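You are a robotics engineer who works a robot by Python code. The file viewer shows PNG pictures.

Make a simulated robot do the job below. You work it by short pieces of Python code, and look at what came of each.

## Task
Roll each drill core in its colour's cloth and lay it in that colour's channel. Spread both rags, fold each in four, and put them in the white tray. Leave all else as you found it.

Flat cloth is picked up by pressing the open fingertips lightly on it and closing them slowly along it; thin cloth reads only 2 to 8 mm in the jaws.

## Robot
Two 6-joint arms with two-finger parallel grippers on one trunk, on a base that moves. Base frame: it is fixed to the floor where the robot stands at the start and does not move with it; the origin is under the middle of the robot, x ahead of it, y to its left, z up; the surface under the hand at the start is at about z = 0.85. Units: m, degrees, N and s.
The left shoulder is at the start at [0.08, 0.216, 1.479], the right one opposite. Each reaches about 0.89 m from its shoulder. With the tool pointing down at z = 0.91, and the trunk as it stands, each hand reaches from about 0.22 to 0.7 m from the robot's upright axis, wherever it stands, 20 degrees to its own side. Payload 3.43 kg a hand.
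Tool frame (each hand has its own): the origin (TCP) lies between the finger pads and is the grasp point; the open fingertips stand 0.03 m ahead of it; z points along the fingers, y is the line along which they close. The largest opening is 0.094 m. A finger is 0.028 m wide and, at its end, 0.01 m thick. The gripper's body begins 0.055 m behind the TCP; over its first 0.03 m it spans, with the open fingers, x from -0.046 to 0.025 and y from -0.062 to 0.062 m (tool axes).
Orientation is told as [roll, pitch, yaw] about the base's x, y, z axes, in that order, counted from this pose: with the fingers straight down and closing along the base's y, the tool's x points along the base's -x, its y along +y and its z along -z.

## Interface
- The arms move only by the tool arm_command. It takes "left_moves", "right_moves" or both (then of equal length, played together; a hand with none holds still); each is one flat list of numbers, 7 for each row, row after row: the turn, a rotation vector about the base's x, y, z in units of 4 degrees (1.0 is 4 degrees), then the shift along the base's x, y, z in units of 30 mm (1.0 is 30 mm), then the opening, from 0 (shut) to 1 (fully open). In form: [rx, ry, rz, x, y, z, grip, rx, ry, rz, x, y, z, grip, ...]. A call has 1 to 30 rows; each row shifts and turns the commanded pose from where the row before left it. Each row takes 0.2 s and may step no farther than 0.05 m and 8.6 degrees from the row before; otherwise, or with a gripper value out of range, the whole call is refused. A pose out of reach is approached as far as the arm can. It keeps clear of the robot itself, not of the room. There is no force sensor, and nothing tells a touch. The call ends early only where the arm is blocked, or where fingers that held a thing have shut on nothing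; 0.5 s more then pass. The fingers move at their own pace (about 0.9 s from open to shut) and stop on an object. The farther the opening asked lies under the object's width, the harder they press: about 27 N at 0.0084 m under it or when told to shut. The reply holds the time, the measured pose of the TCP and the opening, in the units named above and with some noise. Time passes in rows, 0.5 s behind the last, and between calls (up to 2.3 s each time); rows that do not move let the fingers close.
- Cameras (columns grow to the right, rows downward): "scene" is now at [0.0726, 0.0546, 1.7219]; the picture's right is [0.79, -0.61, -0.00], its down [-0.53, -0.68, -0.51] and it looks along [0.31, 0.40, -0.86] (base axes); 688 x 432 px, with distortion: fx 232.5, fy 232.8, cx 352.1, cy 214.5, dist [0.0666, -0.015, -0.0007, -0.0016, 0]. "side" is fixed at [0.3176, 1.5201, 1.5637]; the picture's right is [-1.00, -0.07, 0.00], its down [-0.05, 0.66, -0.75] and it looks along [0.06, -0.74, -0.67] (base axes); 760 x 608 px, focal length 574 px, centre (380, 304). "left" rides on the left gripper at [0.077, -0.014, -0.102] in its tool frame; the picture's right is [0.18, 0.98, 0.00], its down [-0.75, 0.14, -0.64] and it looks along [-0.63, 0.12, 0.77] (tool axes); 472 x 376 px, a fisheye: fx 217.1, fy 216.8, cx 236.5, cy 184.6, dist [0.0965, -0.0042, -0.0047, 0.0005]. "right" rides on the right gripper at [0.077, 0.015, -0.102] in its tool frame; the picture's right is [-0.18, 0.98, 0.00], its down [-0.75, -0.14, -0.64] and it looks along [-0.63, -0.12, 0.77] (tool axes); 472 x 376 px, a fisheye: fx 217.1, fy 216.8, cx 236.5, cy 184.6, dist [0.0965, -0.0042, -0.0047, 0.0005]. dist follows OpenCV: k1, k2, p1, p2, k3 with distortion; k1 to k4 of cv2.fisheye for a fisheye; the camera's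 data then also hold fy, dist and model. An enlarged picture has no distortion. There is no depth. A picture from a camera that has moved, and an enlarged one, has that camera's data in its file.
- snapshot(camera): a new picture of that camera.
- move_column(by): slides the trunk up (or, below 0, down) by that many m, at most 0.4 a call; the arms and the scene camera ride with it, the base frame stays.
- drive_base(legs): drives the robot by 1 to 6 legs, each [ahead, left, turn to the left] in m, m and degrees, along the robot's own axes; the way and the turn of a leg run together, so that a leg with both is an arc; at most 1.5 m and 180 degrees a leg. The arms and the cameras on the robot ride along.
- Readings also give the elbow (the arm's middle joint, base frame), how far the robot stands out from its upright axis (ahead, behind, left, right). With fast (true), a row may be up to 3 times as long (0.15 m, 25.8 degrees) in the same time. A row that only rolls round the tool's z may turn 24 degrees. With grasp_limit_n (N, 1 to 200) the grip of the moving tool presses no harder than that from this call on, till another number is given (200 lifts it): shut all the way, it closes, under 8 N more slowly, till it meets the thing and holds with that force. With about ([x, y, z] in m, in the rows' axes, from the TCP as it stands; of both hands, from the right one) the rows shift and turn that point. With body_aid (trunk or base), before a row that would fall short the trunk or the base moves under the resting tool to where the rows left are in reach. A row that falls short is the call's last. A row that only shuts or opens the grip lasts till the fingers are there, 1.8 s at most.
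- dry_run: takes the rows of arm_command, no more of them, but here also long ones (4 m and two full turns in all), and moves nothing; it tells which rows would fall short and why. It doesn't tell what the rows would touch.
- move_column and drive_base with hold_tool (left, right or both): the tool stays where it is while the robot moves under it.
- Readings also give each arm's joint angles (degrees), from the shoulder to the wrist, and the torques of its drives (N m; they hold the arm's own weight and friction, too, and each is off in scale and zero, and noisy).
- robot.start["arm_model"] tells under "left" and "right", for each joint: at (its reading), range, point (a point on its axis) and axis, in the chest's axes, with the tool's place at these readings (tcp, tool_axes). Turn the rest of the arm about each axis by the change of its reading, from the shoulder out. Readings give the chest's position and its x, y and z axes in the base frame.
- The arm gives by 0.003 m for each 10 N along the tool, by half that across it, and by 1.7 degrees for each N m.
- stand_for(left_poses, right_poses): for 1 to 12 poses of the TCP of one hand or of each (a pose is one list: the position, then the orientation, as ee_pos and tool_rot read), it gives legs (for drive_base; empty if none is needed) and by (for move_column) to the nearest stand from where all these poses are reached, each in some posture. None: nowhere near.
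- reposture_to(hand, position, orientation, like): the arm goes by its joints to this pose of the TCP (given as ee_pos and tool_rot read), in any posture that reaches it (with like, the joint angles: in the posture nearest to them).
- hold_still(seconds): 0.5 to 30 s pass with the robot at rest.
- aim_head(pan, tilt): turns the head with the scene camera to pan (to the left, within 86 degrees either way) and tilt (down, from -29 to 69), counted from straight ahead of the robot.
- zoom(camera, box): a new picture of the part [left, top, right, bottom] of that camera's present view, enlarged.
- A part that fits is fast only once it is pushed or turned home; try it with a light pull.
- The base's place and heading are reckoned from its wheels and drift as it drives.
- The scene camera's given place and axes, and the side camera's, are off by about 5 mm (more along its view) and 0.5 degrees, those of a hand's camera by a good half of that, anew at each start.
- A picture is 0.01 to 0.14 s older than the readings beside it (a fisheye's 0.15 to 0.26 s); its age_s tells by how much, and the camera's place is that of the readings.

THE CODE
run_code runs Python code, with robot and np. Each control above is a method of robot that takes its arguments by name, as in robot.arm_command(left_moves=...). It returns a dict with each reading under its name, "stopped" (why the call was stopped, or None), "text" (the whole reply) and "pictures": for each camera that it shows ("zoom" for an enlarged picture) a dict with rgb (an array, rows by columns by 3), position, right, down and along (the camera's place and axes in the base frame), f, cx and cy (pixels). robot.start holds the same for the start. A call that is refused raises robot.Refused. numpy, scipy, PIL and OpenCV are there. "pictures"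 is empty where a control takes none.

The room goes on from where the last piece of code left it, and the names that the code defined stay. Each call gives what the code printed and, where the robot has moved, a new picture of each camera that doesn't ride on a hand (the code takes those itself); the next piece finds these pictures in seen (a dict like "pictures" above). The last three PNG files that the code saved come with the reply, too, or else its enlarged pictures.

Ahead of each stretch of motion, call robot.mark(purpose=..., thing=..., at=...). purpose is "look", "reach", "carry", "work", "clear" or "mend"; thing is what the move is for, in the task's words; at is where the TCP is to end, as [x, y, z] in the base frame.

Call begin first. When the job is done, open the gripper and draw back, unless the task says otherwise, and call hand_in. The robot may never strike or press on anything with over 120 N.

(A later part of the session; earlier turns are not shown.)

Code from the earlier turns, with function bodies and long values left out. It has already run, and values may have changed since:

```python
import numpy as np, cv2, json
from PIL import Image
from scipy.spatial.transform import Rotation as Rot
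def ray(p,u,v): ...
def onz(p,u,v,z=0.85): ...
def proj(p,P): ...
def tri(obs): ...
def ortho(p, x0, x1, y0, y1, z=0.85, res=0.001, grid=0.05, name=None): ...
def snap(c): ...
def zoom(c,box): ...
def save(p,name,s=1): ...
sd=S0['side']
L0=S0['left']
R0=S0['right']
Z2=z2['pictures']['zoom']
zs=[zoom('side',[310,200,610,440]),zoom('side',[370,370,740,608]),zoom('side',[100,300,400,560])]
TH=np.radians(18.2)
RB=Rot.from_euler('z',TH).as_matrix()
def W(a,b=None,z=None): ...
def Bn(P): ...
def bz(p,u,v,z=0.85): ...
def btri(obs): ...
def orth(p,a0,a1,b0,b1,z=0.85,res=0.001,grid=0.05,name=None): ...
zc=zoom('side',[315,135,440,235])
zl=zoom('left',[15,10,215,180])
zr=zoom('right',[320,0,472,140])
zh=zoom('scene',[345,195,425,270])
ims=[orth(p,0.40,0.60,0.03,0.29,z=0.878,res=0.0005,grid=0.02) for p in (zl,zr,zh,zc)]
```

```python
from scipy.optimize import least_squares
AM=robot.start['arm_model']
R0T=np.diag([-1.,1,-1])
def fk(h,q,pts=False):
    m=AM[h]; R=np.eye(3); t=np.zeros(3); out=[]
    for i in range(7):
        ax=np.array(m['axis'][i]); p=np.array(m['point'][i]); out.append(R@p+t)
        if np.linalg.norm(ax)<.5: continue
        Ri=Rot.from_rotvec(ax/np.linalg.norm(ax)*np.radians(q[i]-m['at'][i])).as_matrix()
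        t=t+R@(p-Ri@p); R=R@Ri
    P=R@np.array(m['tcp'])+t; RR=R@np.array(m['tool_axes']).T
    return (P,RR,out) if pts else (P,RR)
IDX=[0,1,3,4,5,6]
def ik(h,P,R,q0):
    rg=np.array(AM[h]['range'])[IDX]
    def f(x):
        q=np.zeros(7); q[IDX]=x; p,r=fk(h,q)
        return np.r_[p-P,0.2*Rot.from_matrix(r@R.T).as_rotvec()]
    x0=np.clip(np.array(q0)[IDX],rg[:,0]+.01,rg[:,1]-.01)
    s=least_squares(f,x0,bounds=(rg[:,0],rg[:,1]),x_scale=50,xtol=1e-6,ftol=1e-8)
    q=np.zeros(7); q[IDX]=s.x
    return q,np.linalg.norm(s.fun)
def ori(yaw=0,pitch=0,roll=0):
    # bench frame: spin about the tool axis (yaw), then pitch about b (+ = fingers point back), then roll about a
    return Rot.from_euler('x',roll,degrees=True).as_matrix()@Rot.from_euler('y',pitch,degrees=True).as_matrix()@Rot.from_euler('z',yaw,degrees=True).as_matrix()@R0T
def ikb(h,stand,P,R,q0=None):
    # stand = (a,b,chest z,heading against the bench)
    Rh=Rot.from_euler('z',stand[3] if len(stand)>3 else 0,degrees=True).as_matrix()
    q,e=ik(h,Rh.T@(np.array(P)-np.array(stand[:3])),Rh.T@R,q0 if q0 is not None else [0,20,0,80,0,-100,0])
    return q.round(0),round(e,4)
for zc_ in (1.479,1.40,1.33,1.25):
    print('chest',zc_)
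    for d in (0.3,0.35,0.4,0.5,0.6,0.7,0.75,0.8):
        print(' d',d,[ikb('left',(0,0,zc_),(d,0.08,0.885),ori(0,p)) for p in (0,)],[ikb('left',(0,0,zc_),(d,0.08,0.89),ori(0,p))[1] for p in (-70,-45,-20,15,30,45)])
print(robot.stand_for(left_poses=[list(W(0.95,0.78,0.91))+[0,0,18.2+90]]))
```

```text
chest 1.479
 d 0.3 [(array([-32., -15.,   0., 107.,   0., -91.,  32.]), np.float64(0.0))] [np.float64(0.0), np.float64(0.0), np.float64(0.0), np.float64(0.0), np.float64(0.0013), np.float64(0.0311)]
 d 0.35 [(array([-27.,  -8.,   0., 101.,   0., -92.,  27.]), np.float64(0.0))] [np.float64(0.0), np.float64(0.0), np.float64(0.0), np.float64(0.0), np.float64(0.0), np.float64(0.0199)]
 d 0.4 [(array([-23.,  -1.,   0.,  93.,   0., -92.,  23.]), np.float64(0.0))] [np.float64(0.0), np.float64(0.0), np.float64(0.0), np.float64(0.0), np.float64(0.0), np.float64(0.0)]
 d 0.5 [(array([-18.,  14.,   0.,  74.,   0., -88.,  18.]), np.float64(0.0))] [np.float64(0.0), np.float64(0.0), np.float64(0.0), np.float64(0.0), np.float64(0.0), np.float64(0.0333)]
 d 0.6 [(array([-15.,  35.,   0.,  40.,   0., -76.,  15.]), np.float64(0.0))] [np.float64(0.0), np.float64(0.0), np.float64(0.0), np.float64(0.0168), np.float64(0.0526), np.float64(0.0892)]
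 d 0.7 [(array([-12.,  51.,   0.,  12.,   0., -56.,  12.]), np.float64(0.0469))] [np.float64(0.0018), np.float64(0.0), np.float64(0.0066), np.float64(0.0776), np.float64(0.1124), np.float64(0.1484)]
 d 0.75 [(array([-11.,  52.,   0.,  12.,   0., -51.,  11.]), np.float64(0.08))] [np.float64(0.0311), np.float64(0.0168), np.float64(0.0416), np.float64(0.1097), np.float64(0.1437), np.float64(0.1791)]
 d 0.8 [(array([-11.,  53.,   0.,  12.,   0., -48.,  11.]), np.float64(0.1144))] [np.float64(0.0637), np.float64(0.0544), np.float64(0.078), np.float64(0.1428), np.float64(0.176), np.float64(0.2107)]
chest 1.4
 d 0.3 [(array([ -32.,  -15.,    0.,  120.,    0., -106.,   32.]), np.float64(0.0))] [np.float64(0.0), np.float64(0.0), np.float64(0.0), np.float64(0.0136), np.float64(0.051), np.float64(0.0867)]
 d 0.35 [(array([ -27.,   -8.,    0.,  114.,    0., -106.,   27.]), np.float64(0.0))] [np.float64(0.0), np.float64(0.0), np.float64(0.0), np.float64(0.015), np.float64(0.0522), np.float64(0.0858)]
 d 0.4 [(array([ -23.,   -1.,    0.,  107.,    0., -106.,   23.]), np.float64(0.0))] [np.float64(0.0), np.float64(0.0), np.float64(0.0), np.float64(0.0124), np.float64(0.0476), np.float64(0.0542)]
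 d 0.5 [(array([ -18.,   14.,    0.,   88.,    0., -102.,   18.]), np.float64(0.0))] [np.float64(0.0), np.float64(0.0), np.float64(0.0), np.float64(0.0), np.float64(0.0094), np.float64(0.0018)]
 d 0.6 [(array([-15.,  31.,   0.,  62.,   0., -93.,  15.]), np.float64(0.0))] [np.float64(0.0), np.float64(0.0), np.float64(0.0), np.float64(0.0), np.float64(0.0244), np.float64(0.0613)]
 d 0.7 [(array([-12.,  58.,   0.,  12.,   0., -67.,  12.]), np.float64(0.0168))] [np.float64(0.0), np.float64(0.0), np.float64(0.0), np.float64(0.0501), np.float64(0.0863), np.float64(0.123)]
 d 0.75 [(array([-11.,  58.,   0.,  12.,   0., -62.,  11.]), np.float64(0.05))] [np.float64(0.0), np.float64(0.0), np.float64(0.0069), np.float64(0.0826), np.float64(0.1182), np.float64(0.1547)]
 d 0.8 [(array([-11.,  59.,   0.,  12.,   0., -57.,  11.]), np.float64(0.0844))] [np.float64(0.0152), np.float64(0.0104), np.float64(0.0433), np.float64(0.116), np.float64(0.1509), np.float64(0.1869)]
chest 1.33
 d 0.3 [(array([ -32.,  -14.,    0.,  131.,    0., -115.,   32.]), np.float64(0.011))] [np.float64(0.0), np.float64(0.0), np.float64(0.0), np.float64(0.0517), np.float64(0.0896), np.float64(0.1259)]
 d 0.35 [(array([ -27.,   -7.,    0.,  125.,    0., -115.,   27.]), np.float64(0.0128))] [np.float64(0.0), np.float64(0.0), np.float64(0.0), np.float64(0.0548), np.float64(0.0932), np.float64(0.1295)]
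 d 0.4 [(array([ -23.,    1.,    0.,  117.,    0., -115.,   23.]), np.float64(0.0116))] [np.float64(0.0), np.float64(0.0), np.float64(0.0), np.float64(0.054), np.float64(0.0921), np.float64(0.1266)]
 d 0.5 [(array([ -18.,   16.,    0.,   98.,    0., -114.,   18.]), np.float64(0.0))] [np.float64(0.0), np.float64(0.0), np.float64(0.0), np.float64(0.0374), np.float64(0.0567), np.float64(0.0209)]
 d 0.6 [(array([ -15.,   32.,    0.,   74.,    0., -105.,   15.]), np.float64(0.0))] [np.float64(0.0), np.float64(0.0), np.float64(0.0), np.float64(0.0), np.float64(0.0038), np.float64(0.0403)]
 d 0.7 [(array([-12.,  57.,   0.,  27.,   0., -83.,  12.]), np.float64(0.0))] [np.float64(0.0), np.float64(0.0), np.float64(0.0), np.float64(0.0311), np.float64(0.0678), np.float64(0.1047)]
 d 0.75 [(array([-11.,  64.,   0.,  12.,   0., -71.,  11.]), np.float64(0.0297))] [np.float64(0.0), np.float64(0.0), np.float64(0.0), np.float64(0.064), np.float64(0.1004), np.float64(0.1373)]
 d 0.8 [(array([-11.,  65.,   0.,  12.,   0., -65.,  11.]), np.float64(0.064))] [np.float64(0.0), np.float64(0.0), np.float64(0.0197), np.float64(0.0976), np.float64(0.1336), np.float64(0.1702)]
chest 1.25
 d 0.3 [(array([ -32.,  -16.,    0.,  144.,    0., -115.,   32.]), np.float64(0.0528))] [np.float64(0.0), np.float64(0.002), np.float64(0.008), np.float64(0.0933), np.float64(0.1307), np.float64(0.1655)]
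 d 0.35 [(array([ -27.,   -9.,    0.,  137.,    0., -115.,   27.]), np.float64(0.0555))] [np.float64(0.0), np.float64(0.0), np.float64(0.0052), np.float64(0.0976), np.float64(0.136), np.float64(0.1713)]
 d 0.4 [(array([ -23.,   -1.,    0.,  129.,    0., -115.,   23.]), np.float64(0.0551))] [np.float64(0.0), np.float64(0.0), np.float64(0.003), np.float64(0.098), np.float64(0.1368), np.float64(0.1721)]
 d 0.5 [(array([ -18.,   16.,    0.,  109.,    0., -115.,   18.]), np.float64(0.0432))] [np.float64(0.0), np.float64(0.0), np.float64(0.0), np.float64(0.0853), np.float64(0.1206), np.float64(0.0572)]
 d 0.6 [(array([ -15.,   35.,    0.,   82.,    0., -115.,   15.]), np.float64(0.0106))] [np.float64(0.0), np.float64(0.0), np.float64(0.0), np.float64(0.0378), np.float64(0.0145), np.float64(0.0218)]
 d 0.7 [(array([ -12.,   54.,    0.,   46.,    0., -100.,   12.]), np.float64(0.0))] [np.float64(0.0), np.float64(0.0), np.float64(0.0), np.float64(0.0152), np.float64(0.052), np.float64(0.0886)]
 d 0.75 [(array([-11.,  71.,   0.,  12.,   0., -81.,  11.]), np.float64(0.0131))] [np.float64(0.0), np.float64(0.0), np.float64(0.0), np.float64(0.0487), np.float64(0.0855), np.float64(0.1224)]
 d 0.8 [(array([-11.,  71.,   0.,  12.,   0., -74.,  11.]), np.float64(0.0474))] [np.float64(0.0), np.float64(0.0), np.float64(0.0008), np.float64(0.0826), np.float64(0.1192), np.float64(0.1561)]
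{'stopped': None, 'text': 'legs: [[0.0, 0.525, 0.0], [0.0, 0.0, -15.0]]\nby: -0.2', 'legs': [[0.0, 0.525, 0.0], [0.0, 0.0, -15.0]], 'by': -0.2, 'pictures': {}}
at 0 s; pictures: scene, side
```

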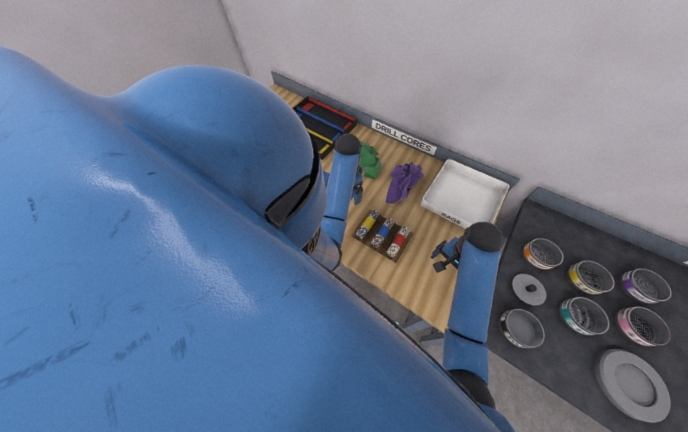

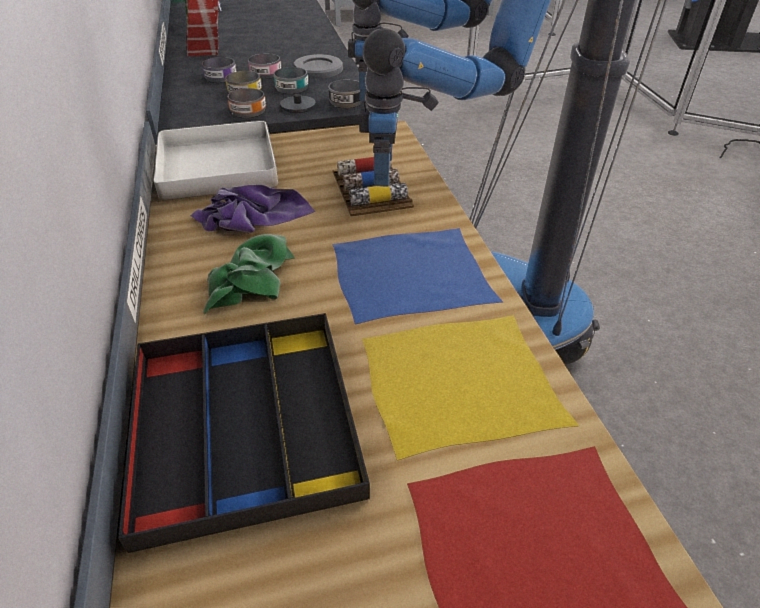

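```python
from scipy.interpolate import PchipInterpolator
from scipy.spatial.transform import Slerp
OPEN=0.094
ST={}; last=robot.start
def meas(h,r=None):
    r=r or last
    P=Bn(r[h+'_ee_pos']); R=RB.T@Rot.from_euler('xyz',r[h+'_tool_rot'],degrees=True).as_matrix()@R0T
    return P,R
def ypr(R):
    e=Rot.from_matrix(R@R0T.T).as_euler('zyx',degrees=True); return e  # yaw,pitch,roll as in ori()
def sync(hs=('left','right'),r=None):
    for h in hs:
        P,R=meas(h,r); g=ST[h]['g'] if h in ST else OPEN
        ST[h]=dict(P=P,R=R,g=g)
def rep(r=None,tq=False):
    r=r or last
    for h in ('left','right'):
        P,R=meas(h,r)
        print(h,'P',P.round(4),'ypr',ypr(R).round(1),'open',r[h+'_opening'],'err mm',((P-ST[h]['P'])*1000).round(1),'q',r[h+'_joint angles'],*( ['tq',r[h+'_joint torques']] if tq else []))
    print('t',r['time_s'],'stopped',r['stopped'],'chest',Bn(r['chest position']).round(3))
def path(h,wps,lin=False):
    # wps: (rows, P or None, (yaw,pitch,roll) or None, opening or None)
    s=ST[h]; T=[0]; Ps=[s['P']]; Es=[ypr(s['R'])]; Gs=[s['g']]
    for n,P,E,g in wps:
        T.append(T[-1]+n); Ps.append(Ps[-1] if P is None else np.array(P,float))
        E=Es[-1] if E is None else np.array((list(np.atleast_1d(E))+[0,0])[:3],float)
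        Es.append(E); Gs.append(Gs[-1] if g is None else g)
    y1=Es[1][0]
    for i in range(1,len(Es)):
        pass
    if wps[0][2] is not None and abs(Es[0][0]-y1)>180 and h in YAW: Es[0]=np.r_[Es[0][0]+360*round((YAW[h]-Es[0][0])/360),Es[0][1:]]
    t=np.arange(1,T[-1]+1)
    def ip(A):
        A=np.array(A)
        if lin: return np.stack([np.interp(t,T,A[:,k]) for k in range(A.shape[1])],1)
        return PchipInterpolator([-1]+T+[T[-1]+1],np.vstack([A[:1],A,A[-1:]]))(t)
    Pp=ip(Ps); Ep=ip(Es); Gp=np.interp(t,T,Gs)
    return [(Pp[i],ori(*Ep[i]),Gp[i]) for i in range(len(t))]
YAW={}
def rows(h,tr):
    P,R=ST[h]['P'],ST[h]['R']; out=[]
    for p,r,g in tr:
        rv=W(Rot.from_matrix(r@R.T).as_rotvec(degrees=True)); d=W(p-P)
        out.append(list(rv/4)+list(d/0.03)+[float(np.clip(g/OPEN,0,1))]); P,R=p,r
    return np.array(out)
def play(L=None,R=None,dry=False,quiet=False,**kw):
    global last
    trs={h:list(t) for h,t in (('left',L),('right',R)) if t is not None}
    n=max(len(t) for t in trs.values())
    for h in trs: trs[h]+= [trs[h][-1]]*(n-len(trs[h]))
    for h in trs:
        rw=rows(h,trs[h]); ms=np.linalg.norm(rw[:,3:6],axis=1).max()*0.03; mr=np.linalg.norm(rw[:,:3],axis=1).max()*4
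        if dry: print(h,'rows',n,'max step',round(ms,4),'max turn',round(mr,1))
        elif not kw.get('fast') and (ms>0.0499 or mr>8.59): raise ValueError((h,'step too long',ms,mr))
    if dry:
        k=int(np.ceil(n/30))
        a={h+'_moves':[float(x) for x in rows(h,trs[h][k-1::k]).ravel()] for h in trs}
        print(robot.dry_run(**a)['text']); return
    for i in range(0,n,30):
        a={h+'_moves':[float(x) for x in rows(h,trs[h][i:i+30]).ravel()] for h in trs}
        last=robot.arm_command(**a,**kw)
        for h in trs:
            p,r,g=trs[h][i:i+30][-1]; ST[h]=dict(P=np.array(p),R=r,g=g)
        if last['stopped']:
            print('STOPPED',last['text']); rep(); sync(list(trs)); return False
    if not quiet: rep()
    return True
def go(L=None,R=None,lin=False,**kw):
    return play(path('left',L,lin) if L else None,path('right',R,lin) if R else None,**kw)
def mark(purpose,thing,P): robot.mark(purpose=purpose,thing=thing,at=[round(float(x),3) for x in W(P)])
sync()
print(ypr(ori(20,10,5)),ypr(ST['left']['R']))
mark('reach','blue drill core',(0.502,0.159,0.899))
go(L=[(5,(0.504,0.185,0.995),(-3,0,0),0.066),(4,(0.502,0.159,0.945),(0,0,0),0.058)])
p=snap('left'); save(p,'l.png',2)
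orth(p,0.40,0.60,0.03,0.29,z=0.879,res=0.0005,grid=0.02,name='o.png')
print(last.keys(), last['pictures'].keys())
```

```text
[20. 10.  5.] [-18.3   0.   -0. ]
left P [0.502  0.1588 0.9447] ypr [-0.3  0.1  0.1] open 0.0584 err mm [ 0.  -0.2 -0.3] q [14.8, 0.7, 0.0, 101.9, -0.1, -102.7, 3.1]
right P [ 0.4515 -0.0945  1.016 ] ypr [-18.2   0.   -0. ] open 0.0941 err mm [ 0.2  0.  -0.4] q [-35.2, 18.8, 0.0, 91.2, 0.0, -110.0, 35.2]
t 2.2 stopped None chest [0.    0.    1.479]
dict_keys(['stopped', 'text', 'time_s', 'left_ee_pos', 'left_tool_rot', 'left_opening', 'left_joint angles', 'left_joint torques', 'left_elbow', 'right_ee_pos', 'right_tool_rot', 'right_opening', 'right_joint angles', 'right_joint torques', 'right_elbow', "left joints allow a turn about the tool's z of", 'trunk travel left (down, up)', 'robot x, y, heading', 'stands out', 'chest position', 'chest axes', 'head pan, tilt', 'pictures']) dict_keys([])
at 2 s; pictures: scene, side, l.png, o.png
```

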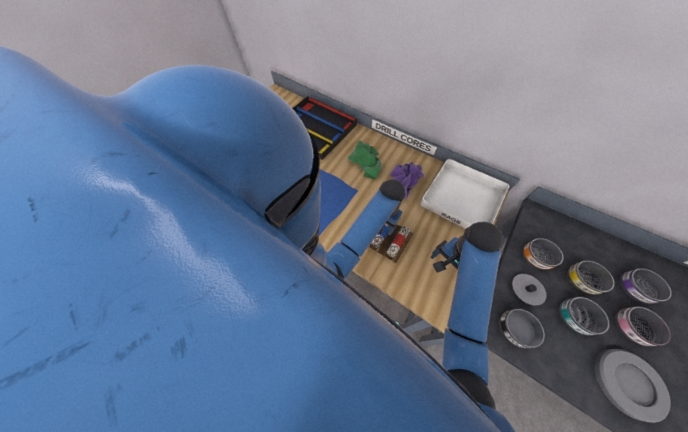

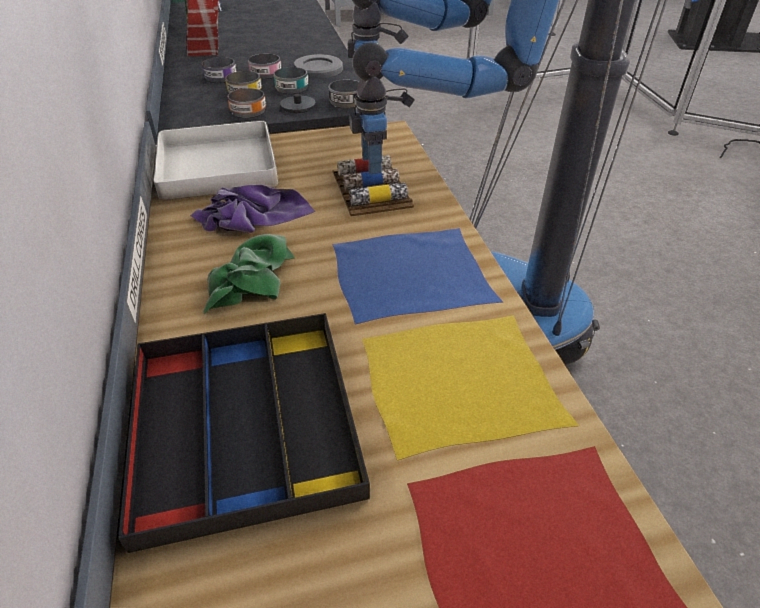

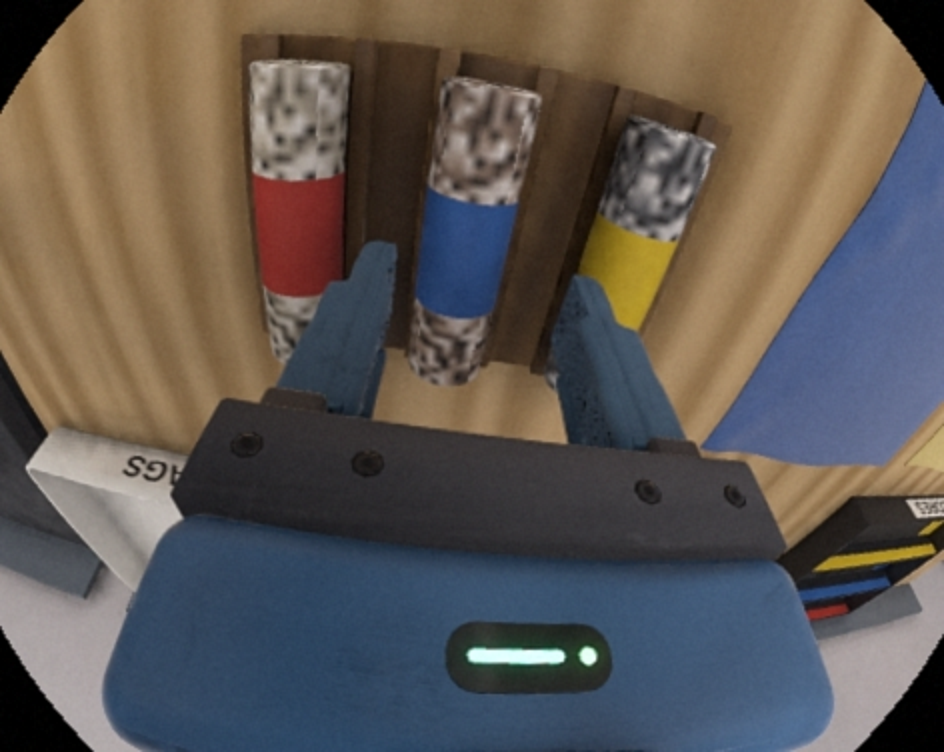

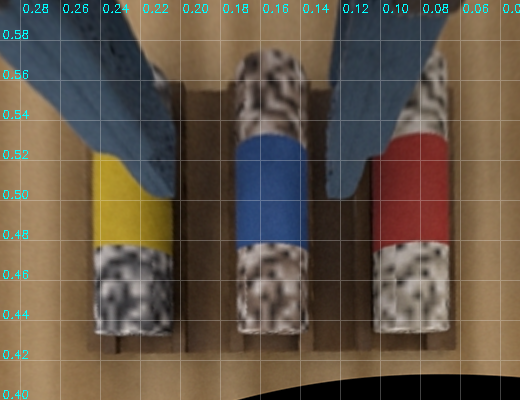

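```python
L1=p
def toolpt(h,v,r=None):
    P,R=meas(h,r); return W(P+R@np.array(v))
def fing(h,p,r=None,s=2):
    r=r or last; w=r[h+'_opening']/2
    im=cv2.resize(p['rgb'],None,fx=s,fy=s,interpolation=cv2.INTER_CUBIC)
    for sg in (-1,1):
        for v in [(0.014,sg*w,0.03),(-0.014,sg*w,0.03),(0.014,sg*(w+0.01),0.03),(0.014,sg*w,0.0),(0.014,sg*w,-0.03)]:
            u=(proj(p,toolpt(h,v,r))[0]+.5)*s-.5; cv2.circle(im,tuple(int(round(x)) for x in u),2,(255,0,0),-1)
    return im
a=fing('left',L1,s=4)[800:1500,500:1500]; b=fing('right',R0,robot.start,s=4)[400:1000,450:1450]; a=fing('left',L1,s=4)[400:900,500:1500]
save(np.vstack([a,b]),'f.png')
print('rack corner',btri([(L0,333/2,54/2),(L1,730/2,127/2)]))
print('blue corner',btri([(L0,535/2,331/2),(L1,703/2,448/2)]))
print('blue corner2',btri([(L0,823/2,309/2),(L1,889/2,464/2)]))
```

```text
rack corner (array([0.4252, 0.262 , 0.8524]), array([0.0002, 0.0002]))
blue corner (array([0.6313, 0.3599, 0.8514]), array([0.0004, 0.0004]))
blue corner2 (array([0.6329, 0.6088, 0.8546]), array([0.0015, 0.0015]))
at 2 s; pictures: f.png
```

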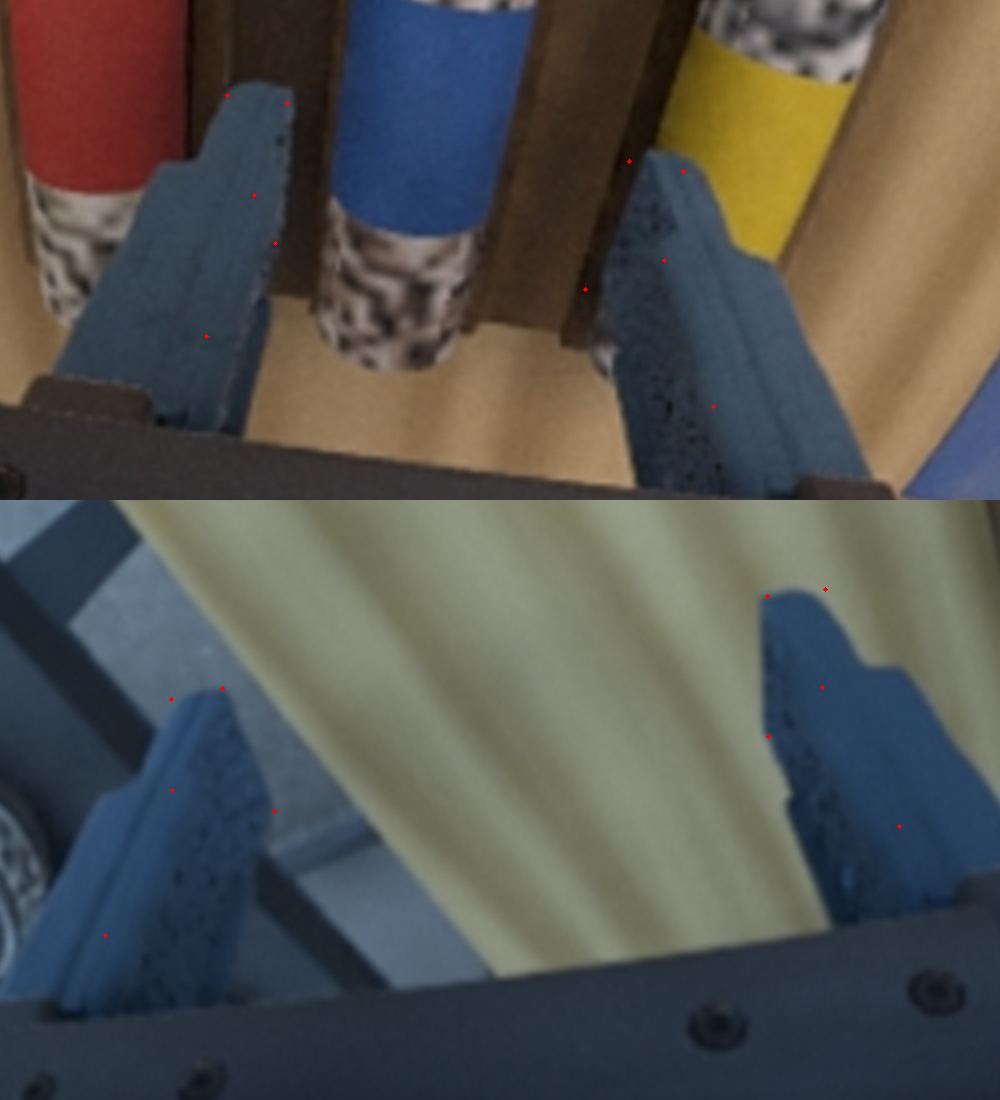

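```python
mark('reach','blue drill core',(0.502,0.153,0.895))
go(L=[(2,(0.502,0.153,0.925),None,None),(3,(0.502,0.153,0.895),None,None),(1,None,None,0.0)],quiet=False)
def base_b(r=None):
    r=r or last; x,y,hd=r['robot x, y, heading']; c=Bn(r['chest position']); return c[0],c[1],hd-18.2
def drive_to(a,b,hd=0.0,**kw):
    global last
    a0,b0,h0=base_b(); th=np.radians(hd-h0)
    d=Rot.from_euler('z',-(np.radians(h0)+th/2)).as_matrix()@np.array([a-a0,b-b0,0])/np.sinc(th/2/np.pi)
    last=robot.drive_base(legs=[[float(d[0]),float(d[1]),float(hd-h0)]],**kw); sync(); rep(); print('base',np.round(base_b(),4))
if 0.03<last['left_opening']<0.04:
    mark('carry','blue drill core',(0.478,0.489,0.892))
    go(L=[(2,(0.502,0.153,0.925),None,None),(3,(0.49,0.15,0.975),(-20,0,0),None)])
    drive_to(0.04,0.489)
    last=robot.aim_head(pan=0,tilt=58)
    print(last['text'])
```

```text
left P [0.5023 0.1531 0.8954] ypr [0.1 0.1 0.2] open 0.0367 err mm [0.3 0.1 0.4] q [13.8, 0.6, 0.0, 93.2, -0.2, -93.9, 4.5]
right P [ 0.4516 -0.0943  1.016 ] ypr [-18.2   0.   -0.1] open 0.0941 err mm [ 0.4  0.3 -0.4] q [-35.2, 18.8, 0.0, 91.2, 0.0, -110.0, 35.2]
t 4.5 stopped None chest [1.000e-03 0.000e+00 1.479e+00]
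Traceback (most recent call last):
  File "code10", line 13, in <module>
    go(L=[(2,(0.502,0.153,0.925),None,None),(3,(0.49,0.15,0.975),(-20,0,0),None)])
    ~~^^^^^^^^^^^^^^^^^^^^^^^^^^^^^^^^^^^^^^^^^^^^^^^^^^^^^^^^^^^^^^^^^^^^^^^^^^^^
  File "code8", line 70, in go
    return play(path('left',L,lin) if L else None,path('right',R,lin) if R else None,**kw)
  File "code8", line 55, in play
    elif not kw.get('fast') and (ms>0.0499 or mr>8.59): raise ValueError((h,'step too long',ms,mr))
                                                        ^^^^^^^^^^^^^^^^^^^^^^^^^^^^^^^^^^^^^^^^^^^
ValueError: ('left', 'step too long', np.float64(0.021422080820437773), np.float64(9.629629629629628))
at 5 s; pictures: scene, side
```

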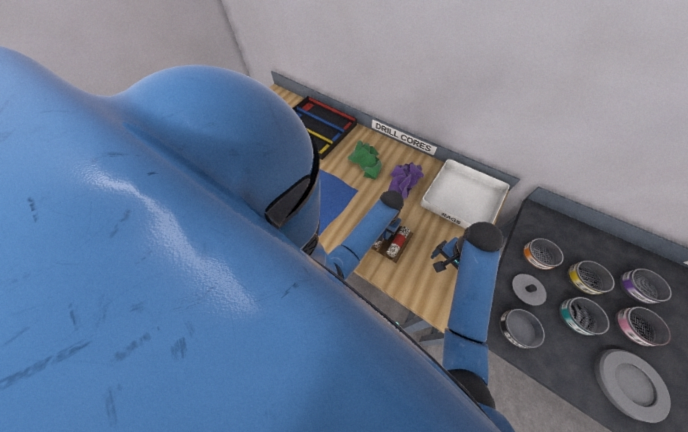

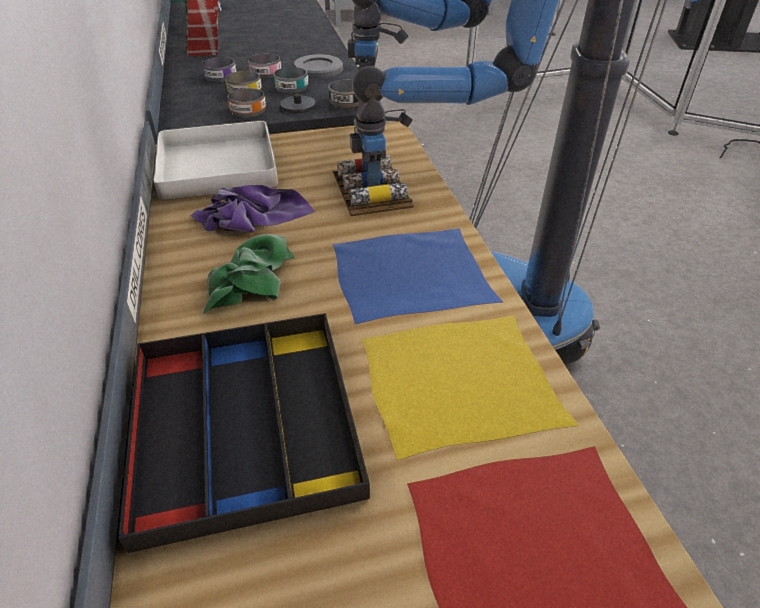

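```python
mark('carry','blue drill core',(0.478,0.489,0.892))
go(L=[(2,(0.502,0.153,0.925),None,None),(3,(0.49,0.15,0.975),(-15,0,0),None)])
drive_to(0.04,0.489)
last=robot.aim_head(pan=0,tilt=58)
print(last['text'])
```

```text
left P [0.4899 0.1499 0.9752] ypr [-15.   -0.    0.1] open 0.0367 err mm [-0.1 -0.1  0.2] q [13.2, -0.4, 0.0, 108.7, -0.1, -108.2, -10.0]
right P [ 0.4516 -0.0945  1.0161] ypr [-18.2   0.   -0. ] open 0.0941 err mm [ 0.3  0.1 -0.3] q [-35.2, 18.8, 0.0, 91.2, 0.0, -110.0, 35.2]
t 5.9 stopped None chest [1.000e-03 0.000e+00 1.479e+00]
left P [0.4602 0.7717 0.9746] ypr [ 2.7  0.  -0. ] open 0.0367 err mm [0. 0. 0.] q [13.2, -0.5, 0.0, 108.7, -0.1, -108.2, -10.0]
right P [0.4981 0.5272 1.0159] ypr [-0.5  0.  -0.1] open 0.0941 err mm [0. 0. 0.] q [-35.2, 18.8, 0.0, 91.2, 0.0, -110.0, 35.2]
t 10.0 stopped None chest [0.04  0.481 1.479]
base [ 0.0397  0.4806 -0.5   ]
time_s: 11.6
left_ee_pos: [0.1967, 0.8757, 0.9749]
left_tool_rot: [0.1, 0.0, 20.9]
left_opening: 0.0367
left_joint angles: [13.2, -0.5, 0.0, 108.7, -0.1, -108.2, -10.0]
left_joint torques: [-0.21, 11.56, -0.34, 5.63, -0.13, 0.0, 0.01]
left_elbow: [-0.072, 0.714, 1.1161]
right_ee_pos: [0.3089, 0.6553, 1.016]
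right_tool_rot: [0.0, 0.0, 17.7]
right_opening: 0.0941
right_joint angles: [-35.2, 18.8, 0.0, 91.2, 0.0, -110.0, 35.2]
right_joint torques: [-0.47, 14.51, -0.5, 6.82, 0.08, -0.05, 0.08]
right_elbow: [0.121, 0.407, 1.148]
trunk travel left (down, up): [-0.81, 0.03]
robot x, y, heading: [-0.1113, 0.4682, 17.7]
stands out: [0.51, 0.36, 0.35, 0.31]
chest position: [-0.1119, 0.4675, 1.4788]
chest axes: [[0.9527, 0.304, -0.0004], [-0.304, 0.9527, -0.0002], [0.0004, 0.0003, 1.0]]
head pan, tilt: [0.0, 58.0]
at 12 s; pictures: scene, side
```

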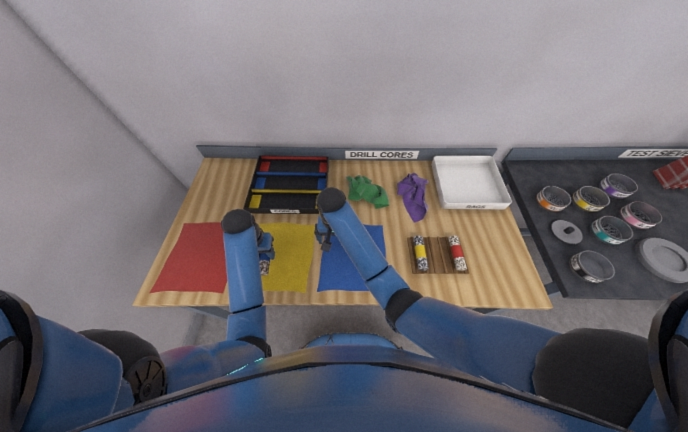

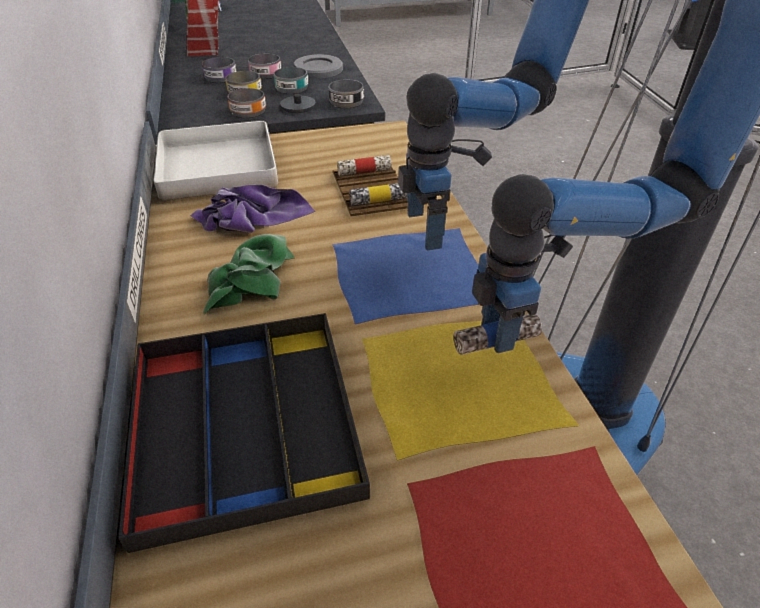

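```python
zh=zoom('scene',[230,190,480,320]); pr=snap('right'); pl=snap('left')
a=orth(zh,0.28,0.72,0.0,1.0,z=0.851,res=0.001)
b=orth(pr,0.28,0.72,0.0,1.0,z=0.851,res=0.001)
c=orth(pl,0.28,0.72,0.0,1.0,z=0.851,res=0.001)
save(np.vstack([a,b,c]),'o.png')
```

```text
at 12 s; pictures: o.png
```

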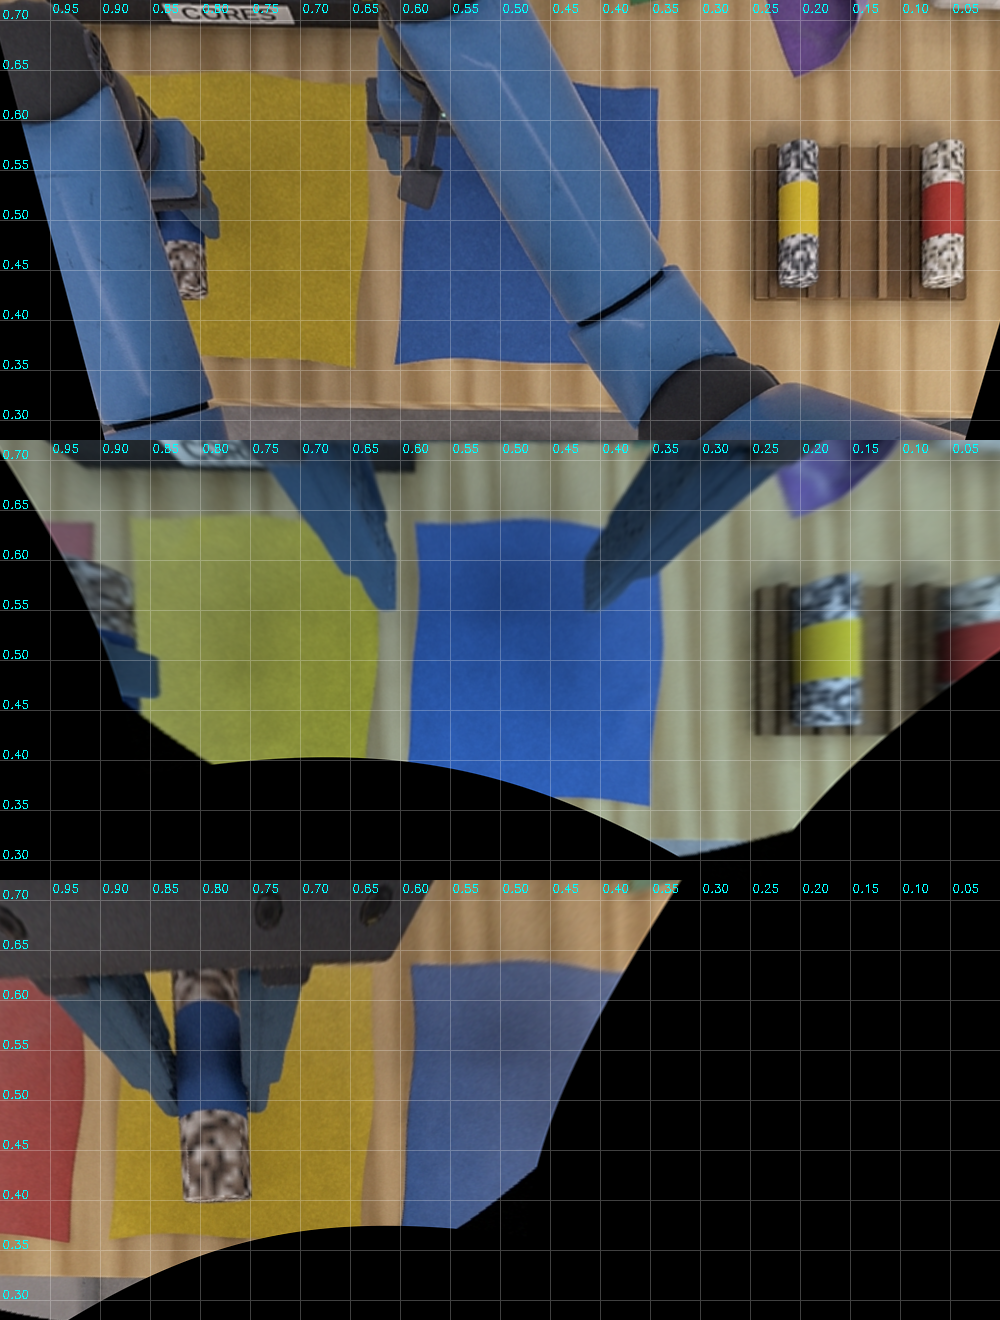

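```python
def retime(trs,smax=0.047,rmax=8.2):
    n=max(len(t) for t in trs.values())
    full={h:[(ST[h]['P'],ST[h]['R'],ST[h]['g'])]+list(t)+[t[-1]]*(n-len(t)) for h,t in trs.items()}
    c=np.ones(n)
    for h,t in full.items():
        for i in range(n):
            c[i]=max(c[i],np.linalg.norm(t[i+1][0]-t[i][0])/smax,np.degrees(Rot.from_matrix(t[i+1][1]@t[i][1].T).magnitude())/rmax)
    if c.max()<=1: return {h:t[1:] for h,t in full.items()}
    C=np.r_[0,np.cumsum(c)]; m=int(np.ceil(C[-1])); s=np.interp(np.linspace(0,C[-1],m+1)[1:],C,np.arange(n+1))
    out={}
    for h,t in full.items():
        P=np.array([x[0] for x in t]); G=np.array([x[2] for x in t]); sl=Slerp(np.arange(n+1),Rot.from_matrix(np.array([x[1] for x in t])))
        Rs=sl(np.clip(s,0,n)).as_matrix()
        out[h]=[(np.array([np.interp(x,np.arange(n+1),P[:,k]) for k in range(3)]),Rs[i],float(np.interp(x,np.arange(n+1),G))) for i,x in enumerate(s)]
    return out
def go(L=None,R=None,lin=False,**kw):
    trs={h:path(h,w,lin) for h,w in (('left',L),('right',R)) if w}
    if not kw.get('fast'): trs=retime(trs)
    return play(trs.get('left'),trs.get('right'),**kw)
mark('carry','blue drill core',(0.48,0.47,0.892))
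Lw=[(10,(0.48,0.49,0.94),(-88,0,0),None),(3,(0.48,0.47,0.905),(-91,0,0),None),(2,(0.48,0.47,0.8925),None,None)]
Rw=[(11,(0.40,0.30,0.94),(90,0,0),0.05)]
go(Lw,Rw,dry=True)
go(Lw,Rw); rep(tq=True)
z=zoom('side',[320,170,560,362])
```

```text
left rows 18 max step 0.0253 max turn 8.0
right rows 18 max step 0.023 max turn 8.0
every row is in reach
left P [0.4798 0.4686 0.8936] ypr [-90.7   0.1   0. ] open 0.0364 err mm [-0.2 -1.4  1.1] q [-31.6, 11.0, 0.0, 80.0, 0.0, -91.1, -58.6]
right P [0.3999 0.2985 0.9403] ypr [89.8 -0.   0.1] open 0.0504 err mm [-0.1 -1.5  0.3] q [-7.7, -11.2, 0.0, 113.1, 0.1, -101.9, -82.6]
t 16.0 stopped None chest [0.04  0.479 1.479]
left P [0.4798 0.4686 0.8936] ypr [-90.7   0.1   0. ] open 0.0364 err mm [-0.2 -1.4  1.1] q [-31.6, 11.0, 0.0, 80.0, 0.0, -91.1, -58.6] tq [-0.21, 15.85, -0.32, 5.69, -0.13, -0.06, 0.02]
right P [0.3999 0.2985 0.9403] ypr [89.8 -0.   0.1] open 0.0504 err mm [-0.1 -1.5  0.3] q [-7.7, -11.2, 0.0, 113.1, 0.1, -101.9, -82.6] tq [-0.34, 5.19, -0.68, 6.71, 0.06, -0.04, 0.02]
t 16.0 stopped None chest [0.04  0.479 1.479]
at 16 s; pictures: scene, side, 029_zoom.png
```

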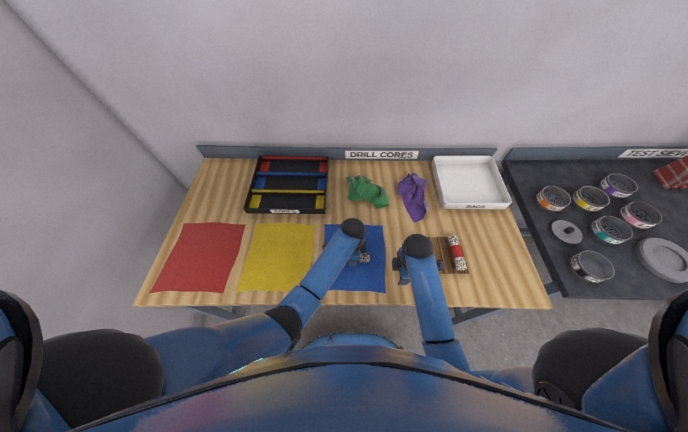

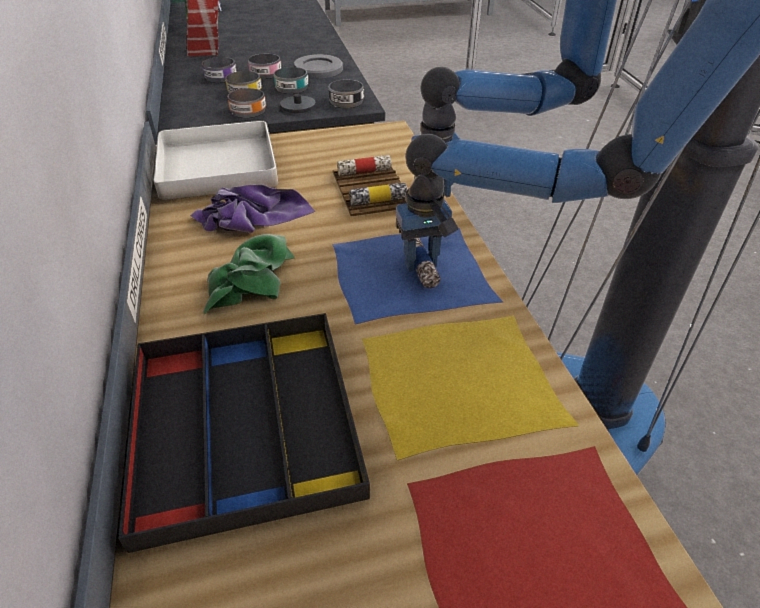

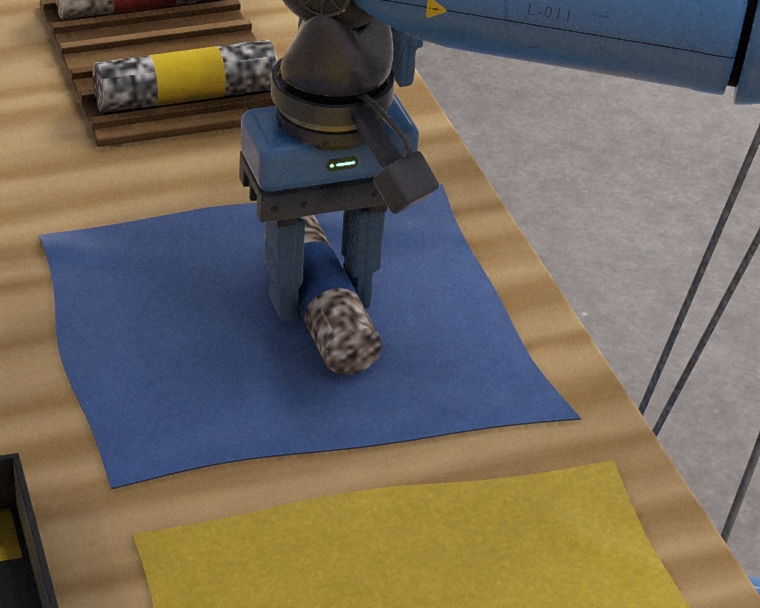

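```python
go(L=[(1,(0.48,0.47,0.8905),None,None)]); rep(tq=True)
mark('clear','blue drill core',(0.47,0.48,0.935))
go(L=[(2,None,None,0.05),(1,None,None,None)],quiet=True)
mark('reach','near edge of the blue cloth',(0.392,0.558,0.88))
go([(3,(0.478,0.475,0.93),None,None),(4,(0.42,0.54,0.93),(-90,0,0),0.046),(3,(0.392,0.558,0.897),None,0.044)],
   [(4,None,None,None),(3,(0.395,0.36,0.925),None,0.046),(3,(0.390,0.388,0.897),None,0.044)])
rep(tq=True)
pl=snap('left'); pr=snap('right')
a=orth(pl,0.30,0.56,0.30,0.64,z=0.851,res=0.0005,grid=0.02); b=orth(pr,0.30,0.56,0.30,0.64,z=0.851,res=0.0005,grid=0.02)
save(np.hstack([a,b]),'o.png'); save(np.hstack([pl['rgb'],pr['rgb']]),'h.png',1.5)
```

```text
left P [0.48   0.4685 0.8912] ypr [-90.7   0.1   0.1] open 0.0364 err mm [-0.  -1.5  0.7] q [-31.6, 11.1, 0.0, 79.5, 0.0, -90.7, -58.6]
right P [0.3999 0.2985 0.9403] ypr [89.8 -0.   0.1] open 0.0504 err mm [-0.1 -1.5  0.3] q [-7.7, -11.2, 0.0, 113.1, 0.1, -101.9, -82.6]
t 16.8 stopped None chest [0.04  0.479 1.479]
left P [0.48   0.4685 0.8912] ypr [-90.7   0.1   0.1] open 0.0364 err mm [-0.  -1.5  0.7] q [-31.6, 11.1, 0.0, 79.5, 0.0, -90.7, -58.6] tq [-0.51, 15.57, -0.36, 5.74, -0.07, -0.11, 0.06]
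right P [0.3999 0.2985 0.9403] ypr [89.8 -0.   0.1] open 0.0504 err mm [-0.1 -1.5  0.3] q [-7.7, -11.2, 0.0, 113.1, 0.1, -101.9, -82.6] tq [-0.51, 5.07, -0.58, 6.93, 0.01, -0.04, 0.05]
t 16.8 stopped None chest [0.04  0.479 1.479]
left P [0.3916 0.5569 0.8979] ypr [-90.2  -0.1  -0.1] open 0.0434 err mm [-0.4 -1.1  0.9] q [-26.2, -8.5, 0.0, 103.0, 0.1, -94.4, -63.5]
right P [0.3897 0.3867 0.8977] ypr [89.8  0.  -0.2] open 0.0444 err mm [-0.3 -1.3  0.7] q [-25.2, -8.9, 0.0, 103.4, -0.2, -94.6, -65.1]
t 20.6 stopped None chest [0.039 0.479 1.479]
left P [0.3916 0.5569 0.8979] ypr [-90.2  -0.1  -0.1] open 0.0434 err mm [-0.4 -1.1  0.9] q [-26.2, -8.5, 0.0, 103.0, 0.1, -94.4, -63.5] tq [0.26, 6.77, -0.26, 4.75, -0.07, 0.05, -0.04]
right P [0.3897 0.3867 0.8977] ypr [89.8  0.  -0.2] open 0.0444 err mm [-0.3 -1.3  0.7] q [-25.2, -8.9, 0.0, 103.4, -0.2, -94.6, -65.1] tq [-0.18, 5.47, -0.8, 6.9, 0.09, -0.07, -0.04]
t 20.6 stopped None chest [0.039 0.479 1.479]
at 21 s; pictures: scene, side, o.png, h.png
```

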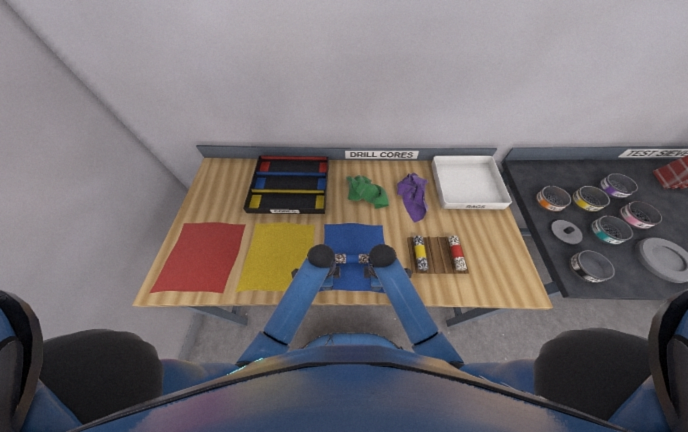

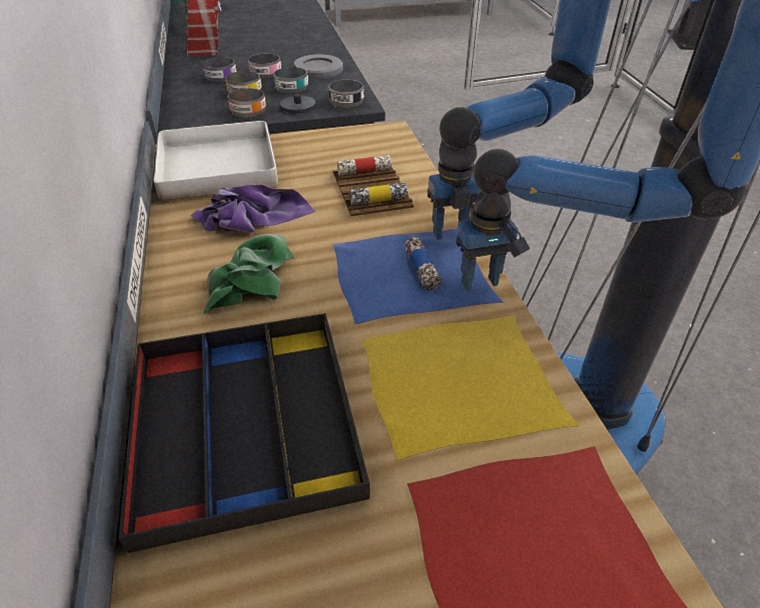

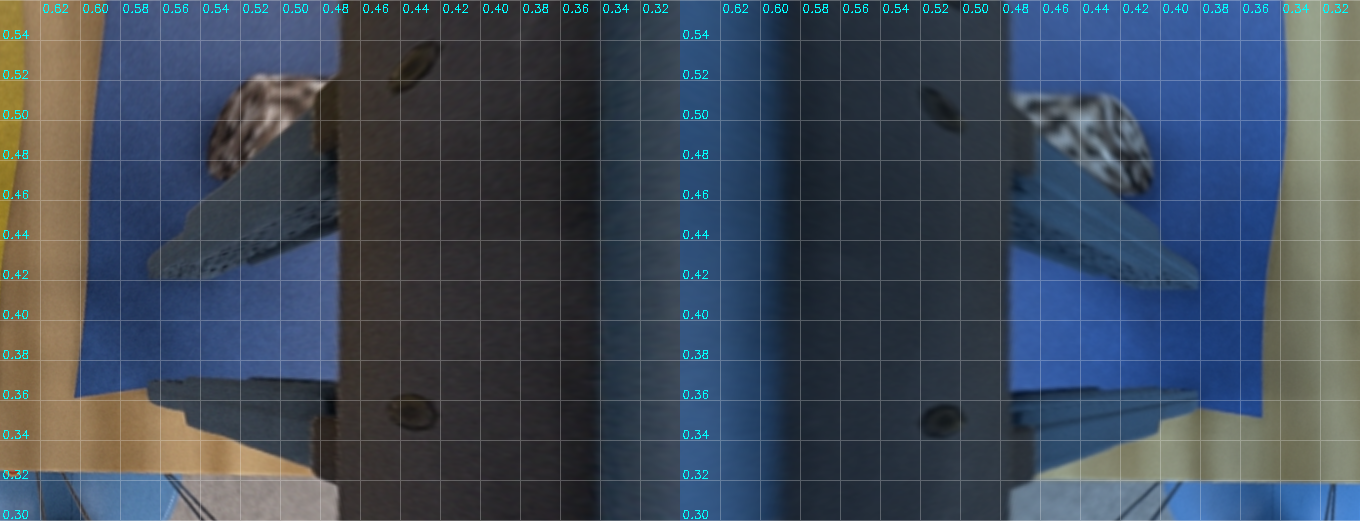

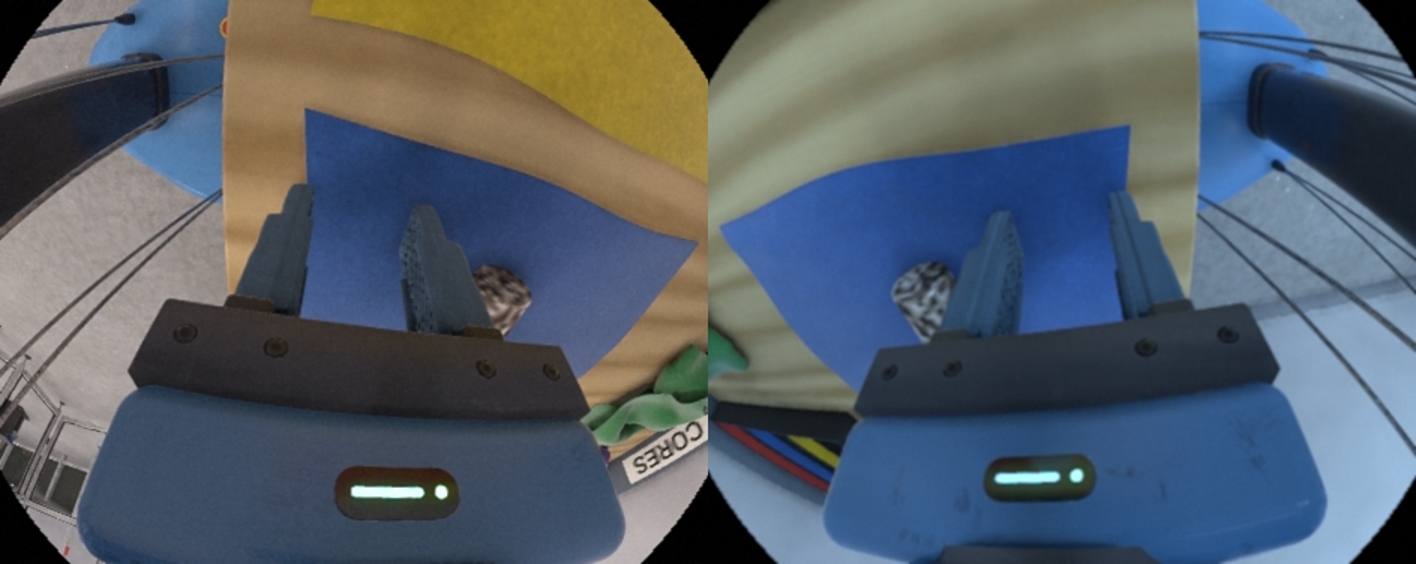

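```python
go([(2,(0.394,0.558,0.884),None,None),(2,(0.394,0.558,0.879),None,None)],
   [(2,(0.390,0.388,0.884),None,None),(2,(0.390,0.388,0.879),None,None)],quiet=True)
rep(tq=True)
def hands(name='h.png',s=1.5):
    global pl,pr
    pl=snap('left'); pr=snap('right'); save(np.hstack([pl['rgb'],pr['rgb']]),name,s)
hands()
```

```text
left P [0.3935 0.5572 0.882 ] ypr [-90.2   0.   -0.1] open 0.0434 err mm [-0.5 -0.8  3. ] q [-26.0, -7.9, 0.0, 99.5, 0.1, -91.5, -63.7] tq [-0.21, 5.96, -0.51, 3.51, 0.11, 0.08, 0.04]
right P [0.3897 0.3867 0.8815] ypr [89.8  0.  -0.2] open 0.0444 err mm [-0.3 -1.3  2.5] q [-25.1, -8.7, 0.0, 100.1, -0.2, -91.6, -65.2] tq [-0.76, 5.23, -0.35, 4.83, 0.15, 0.11, 0.09]
t 21.7 stopped None chest [0.038 0.479 1.479]
at 22 s; pictures: scene, side, h.png
```

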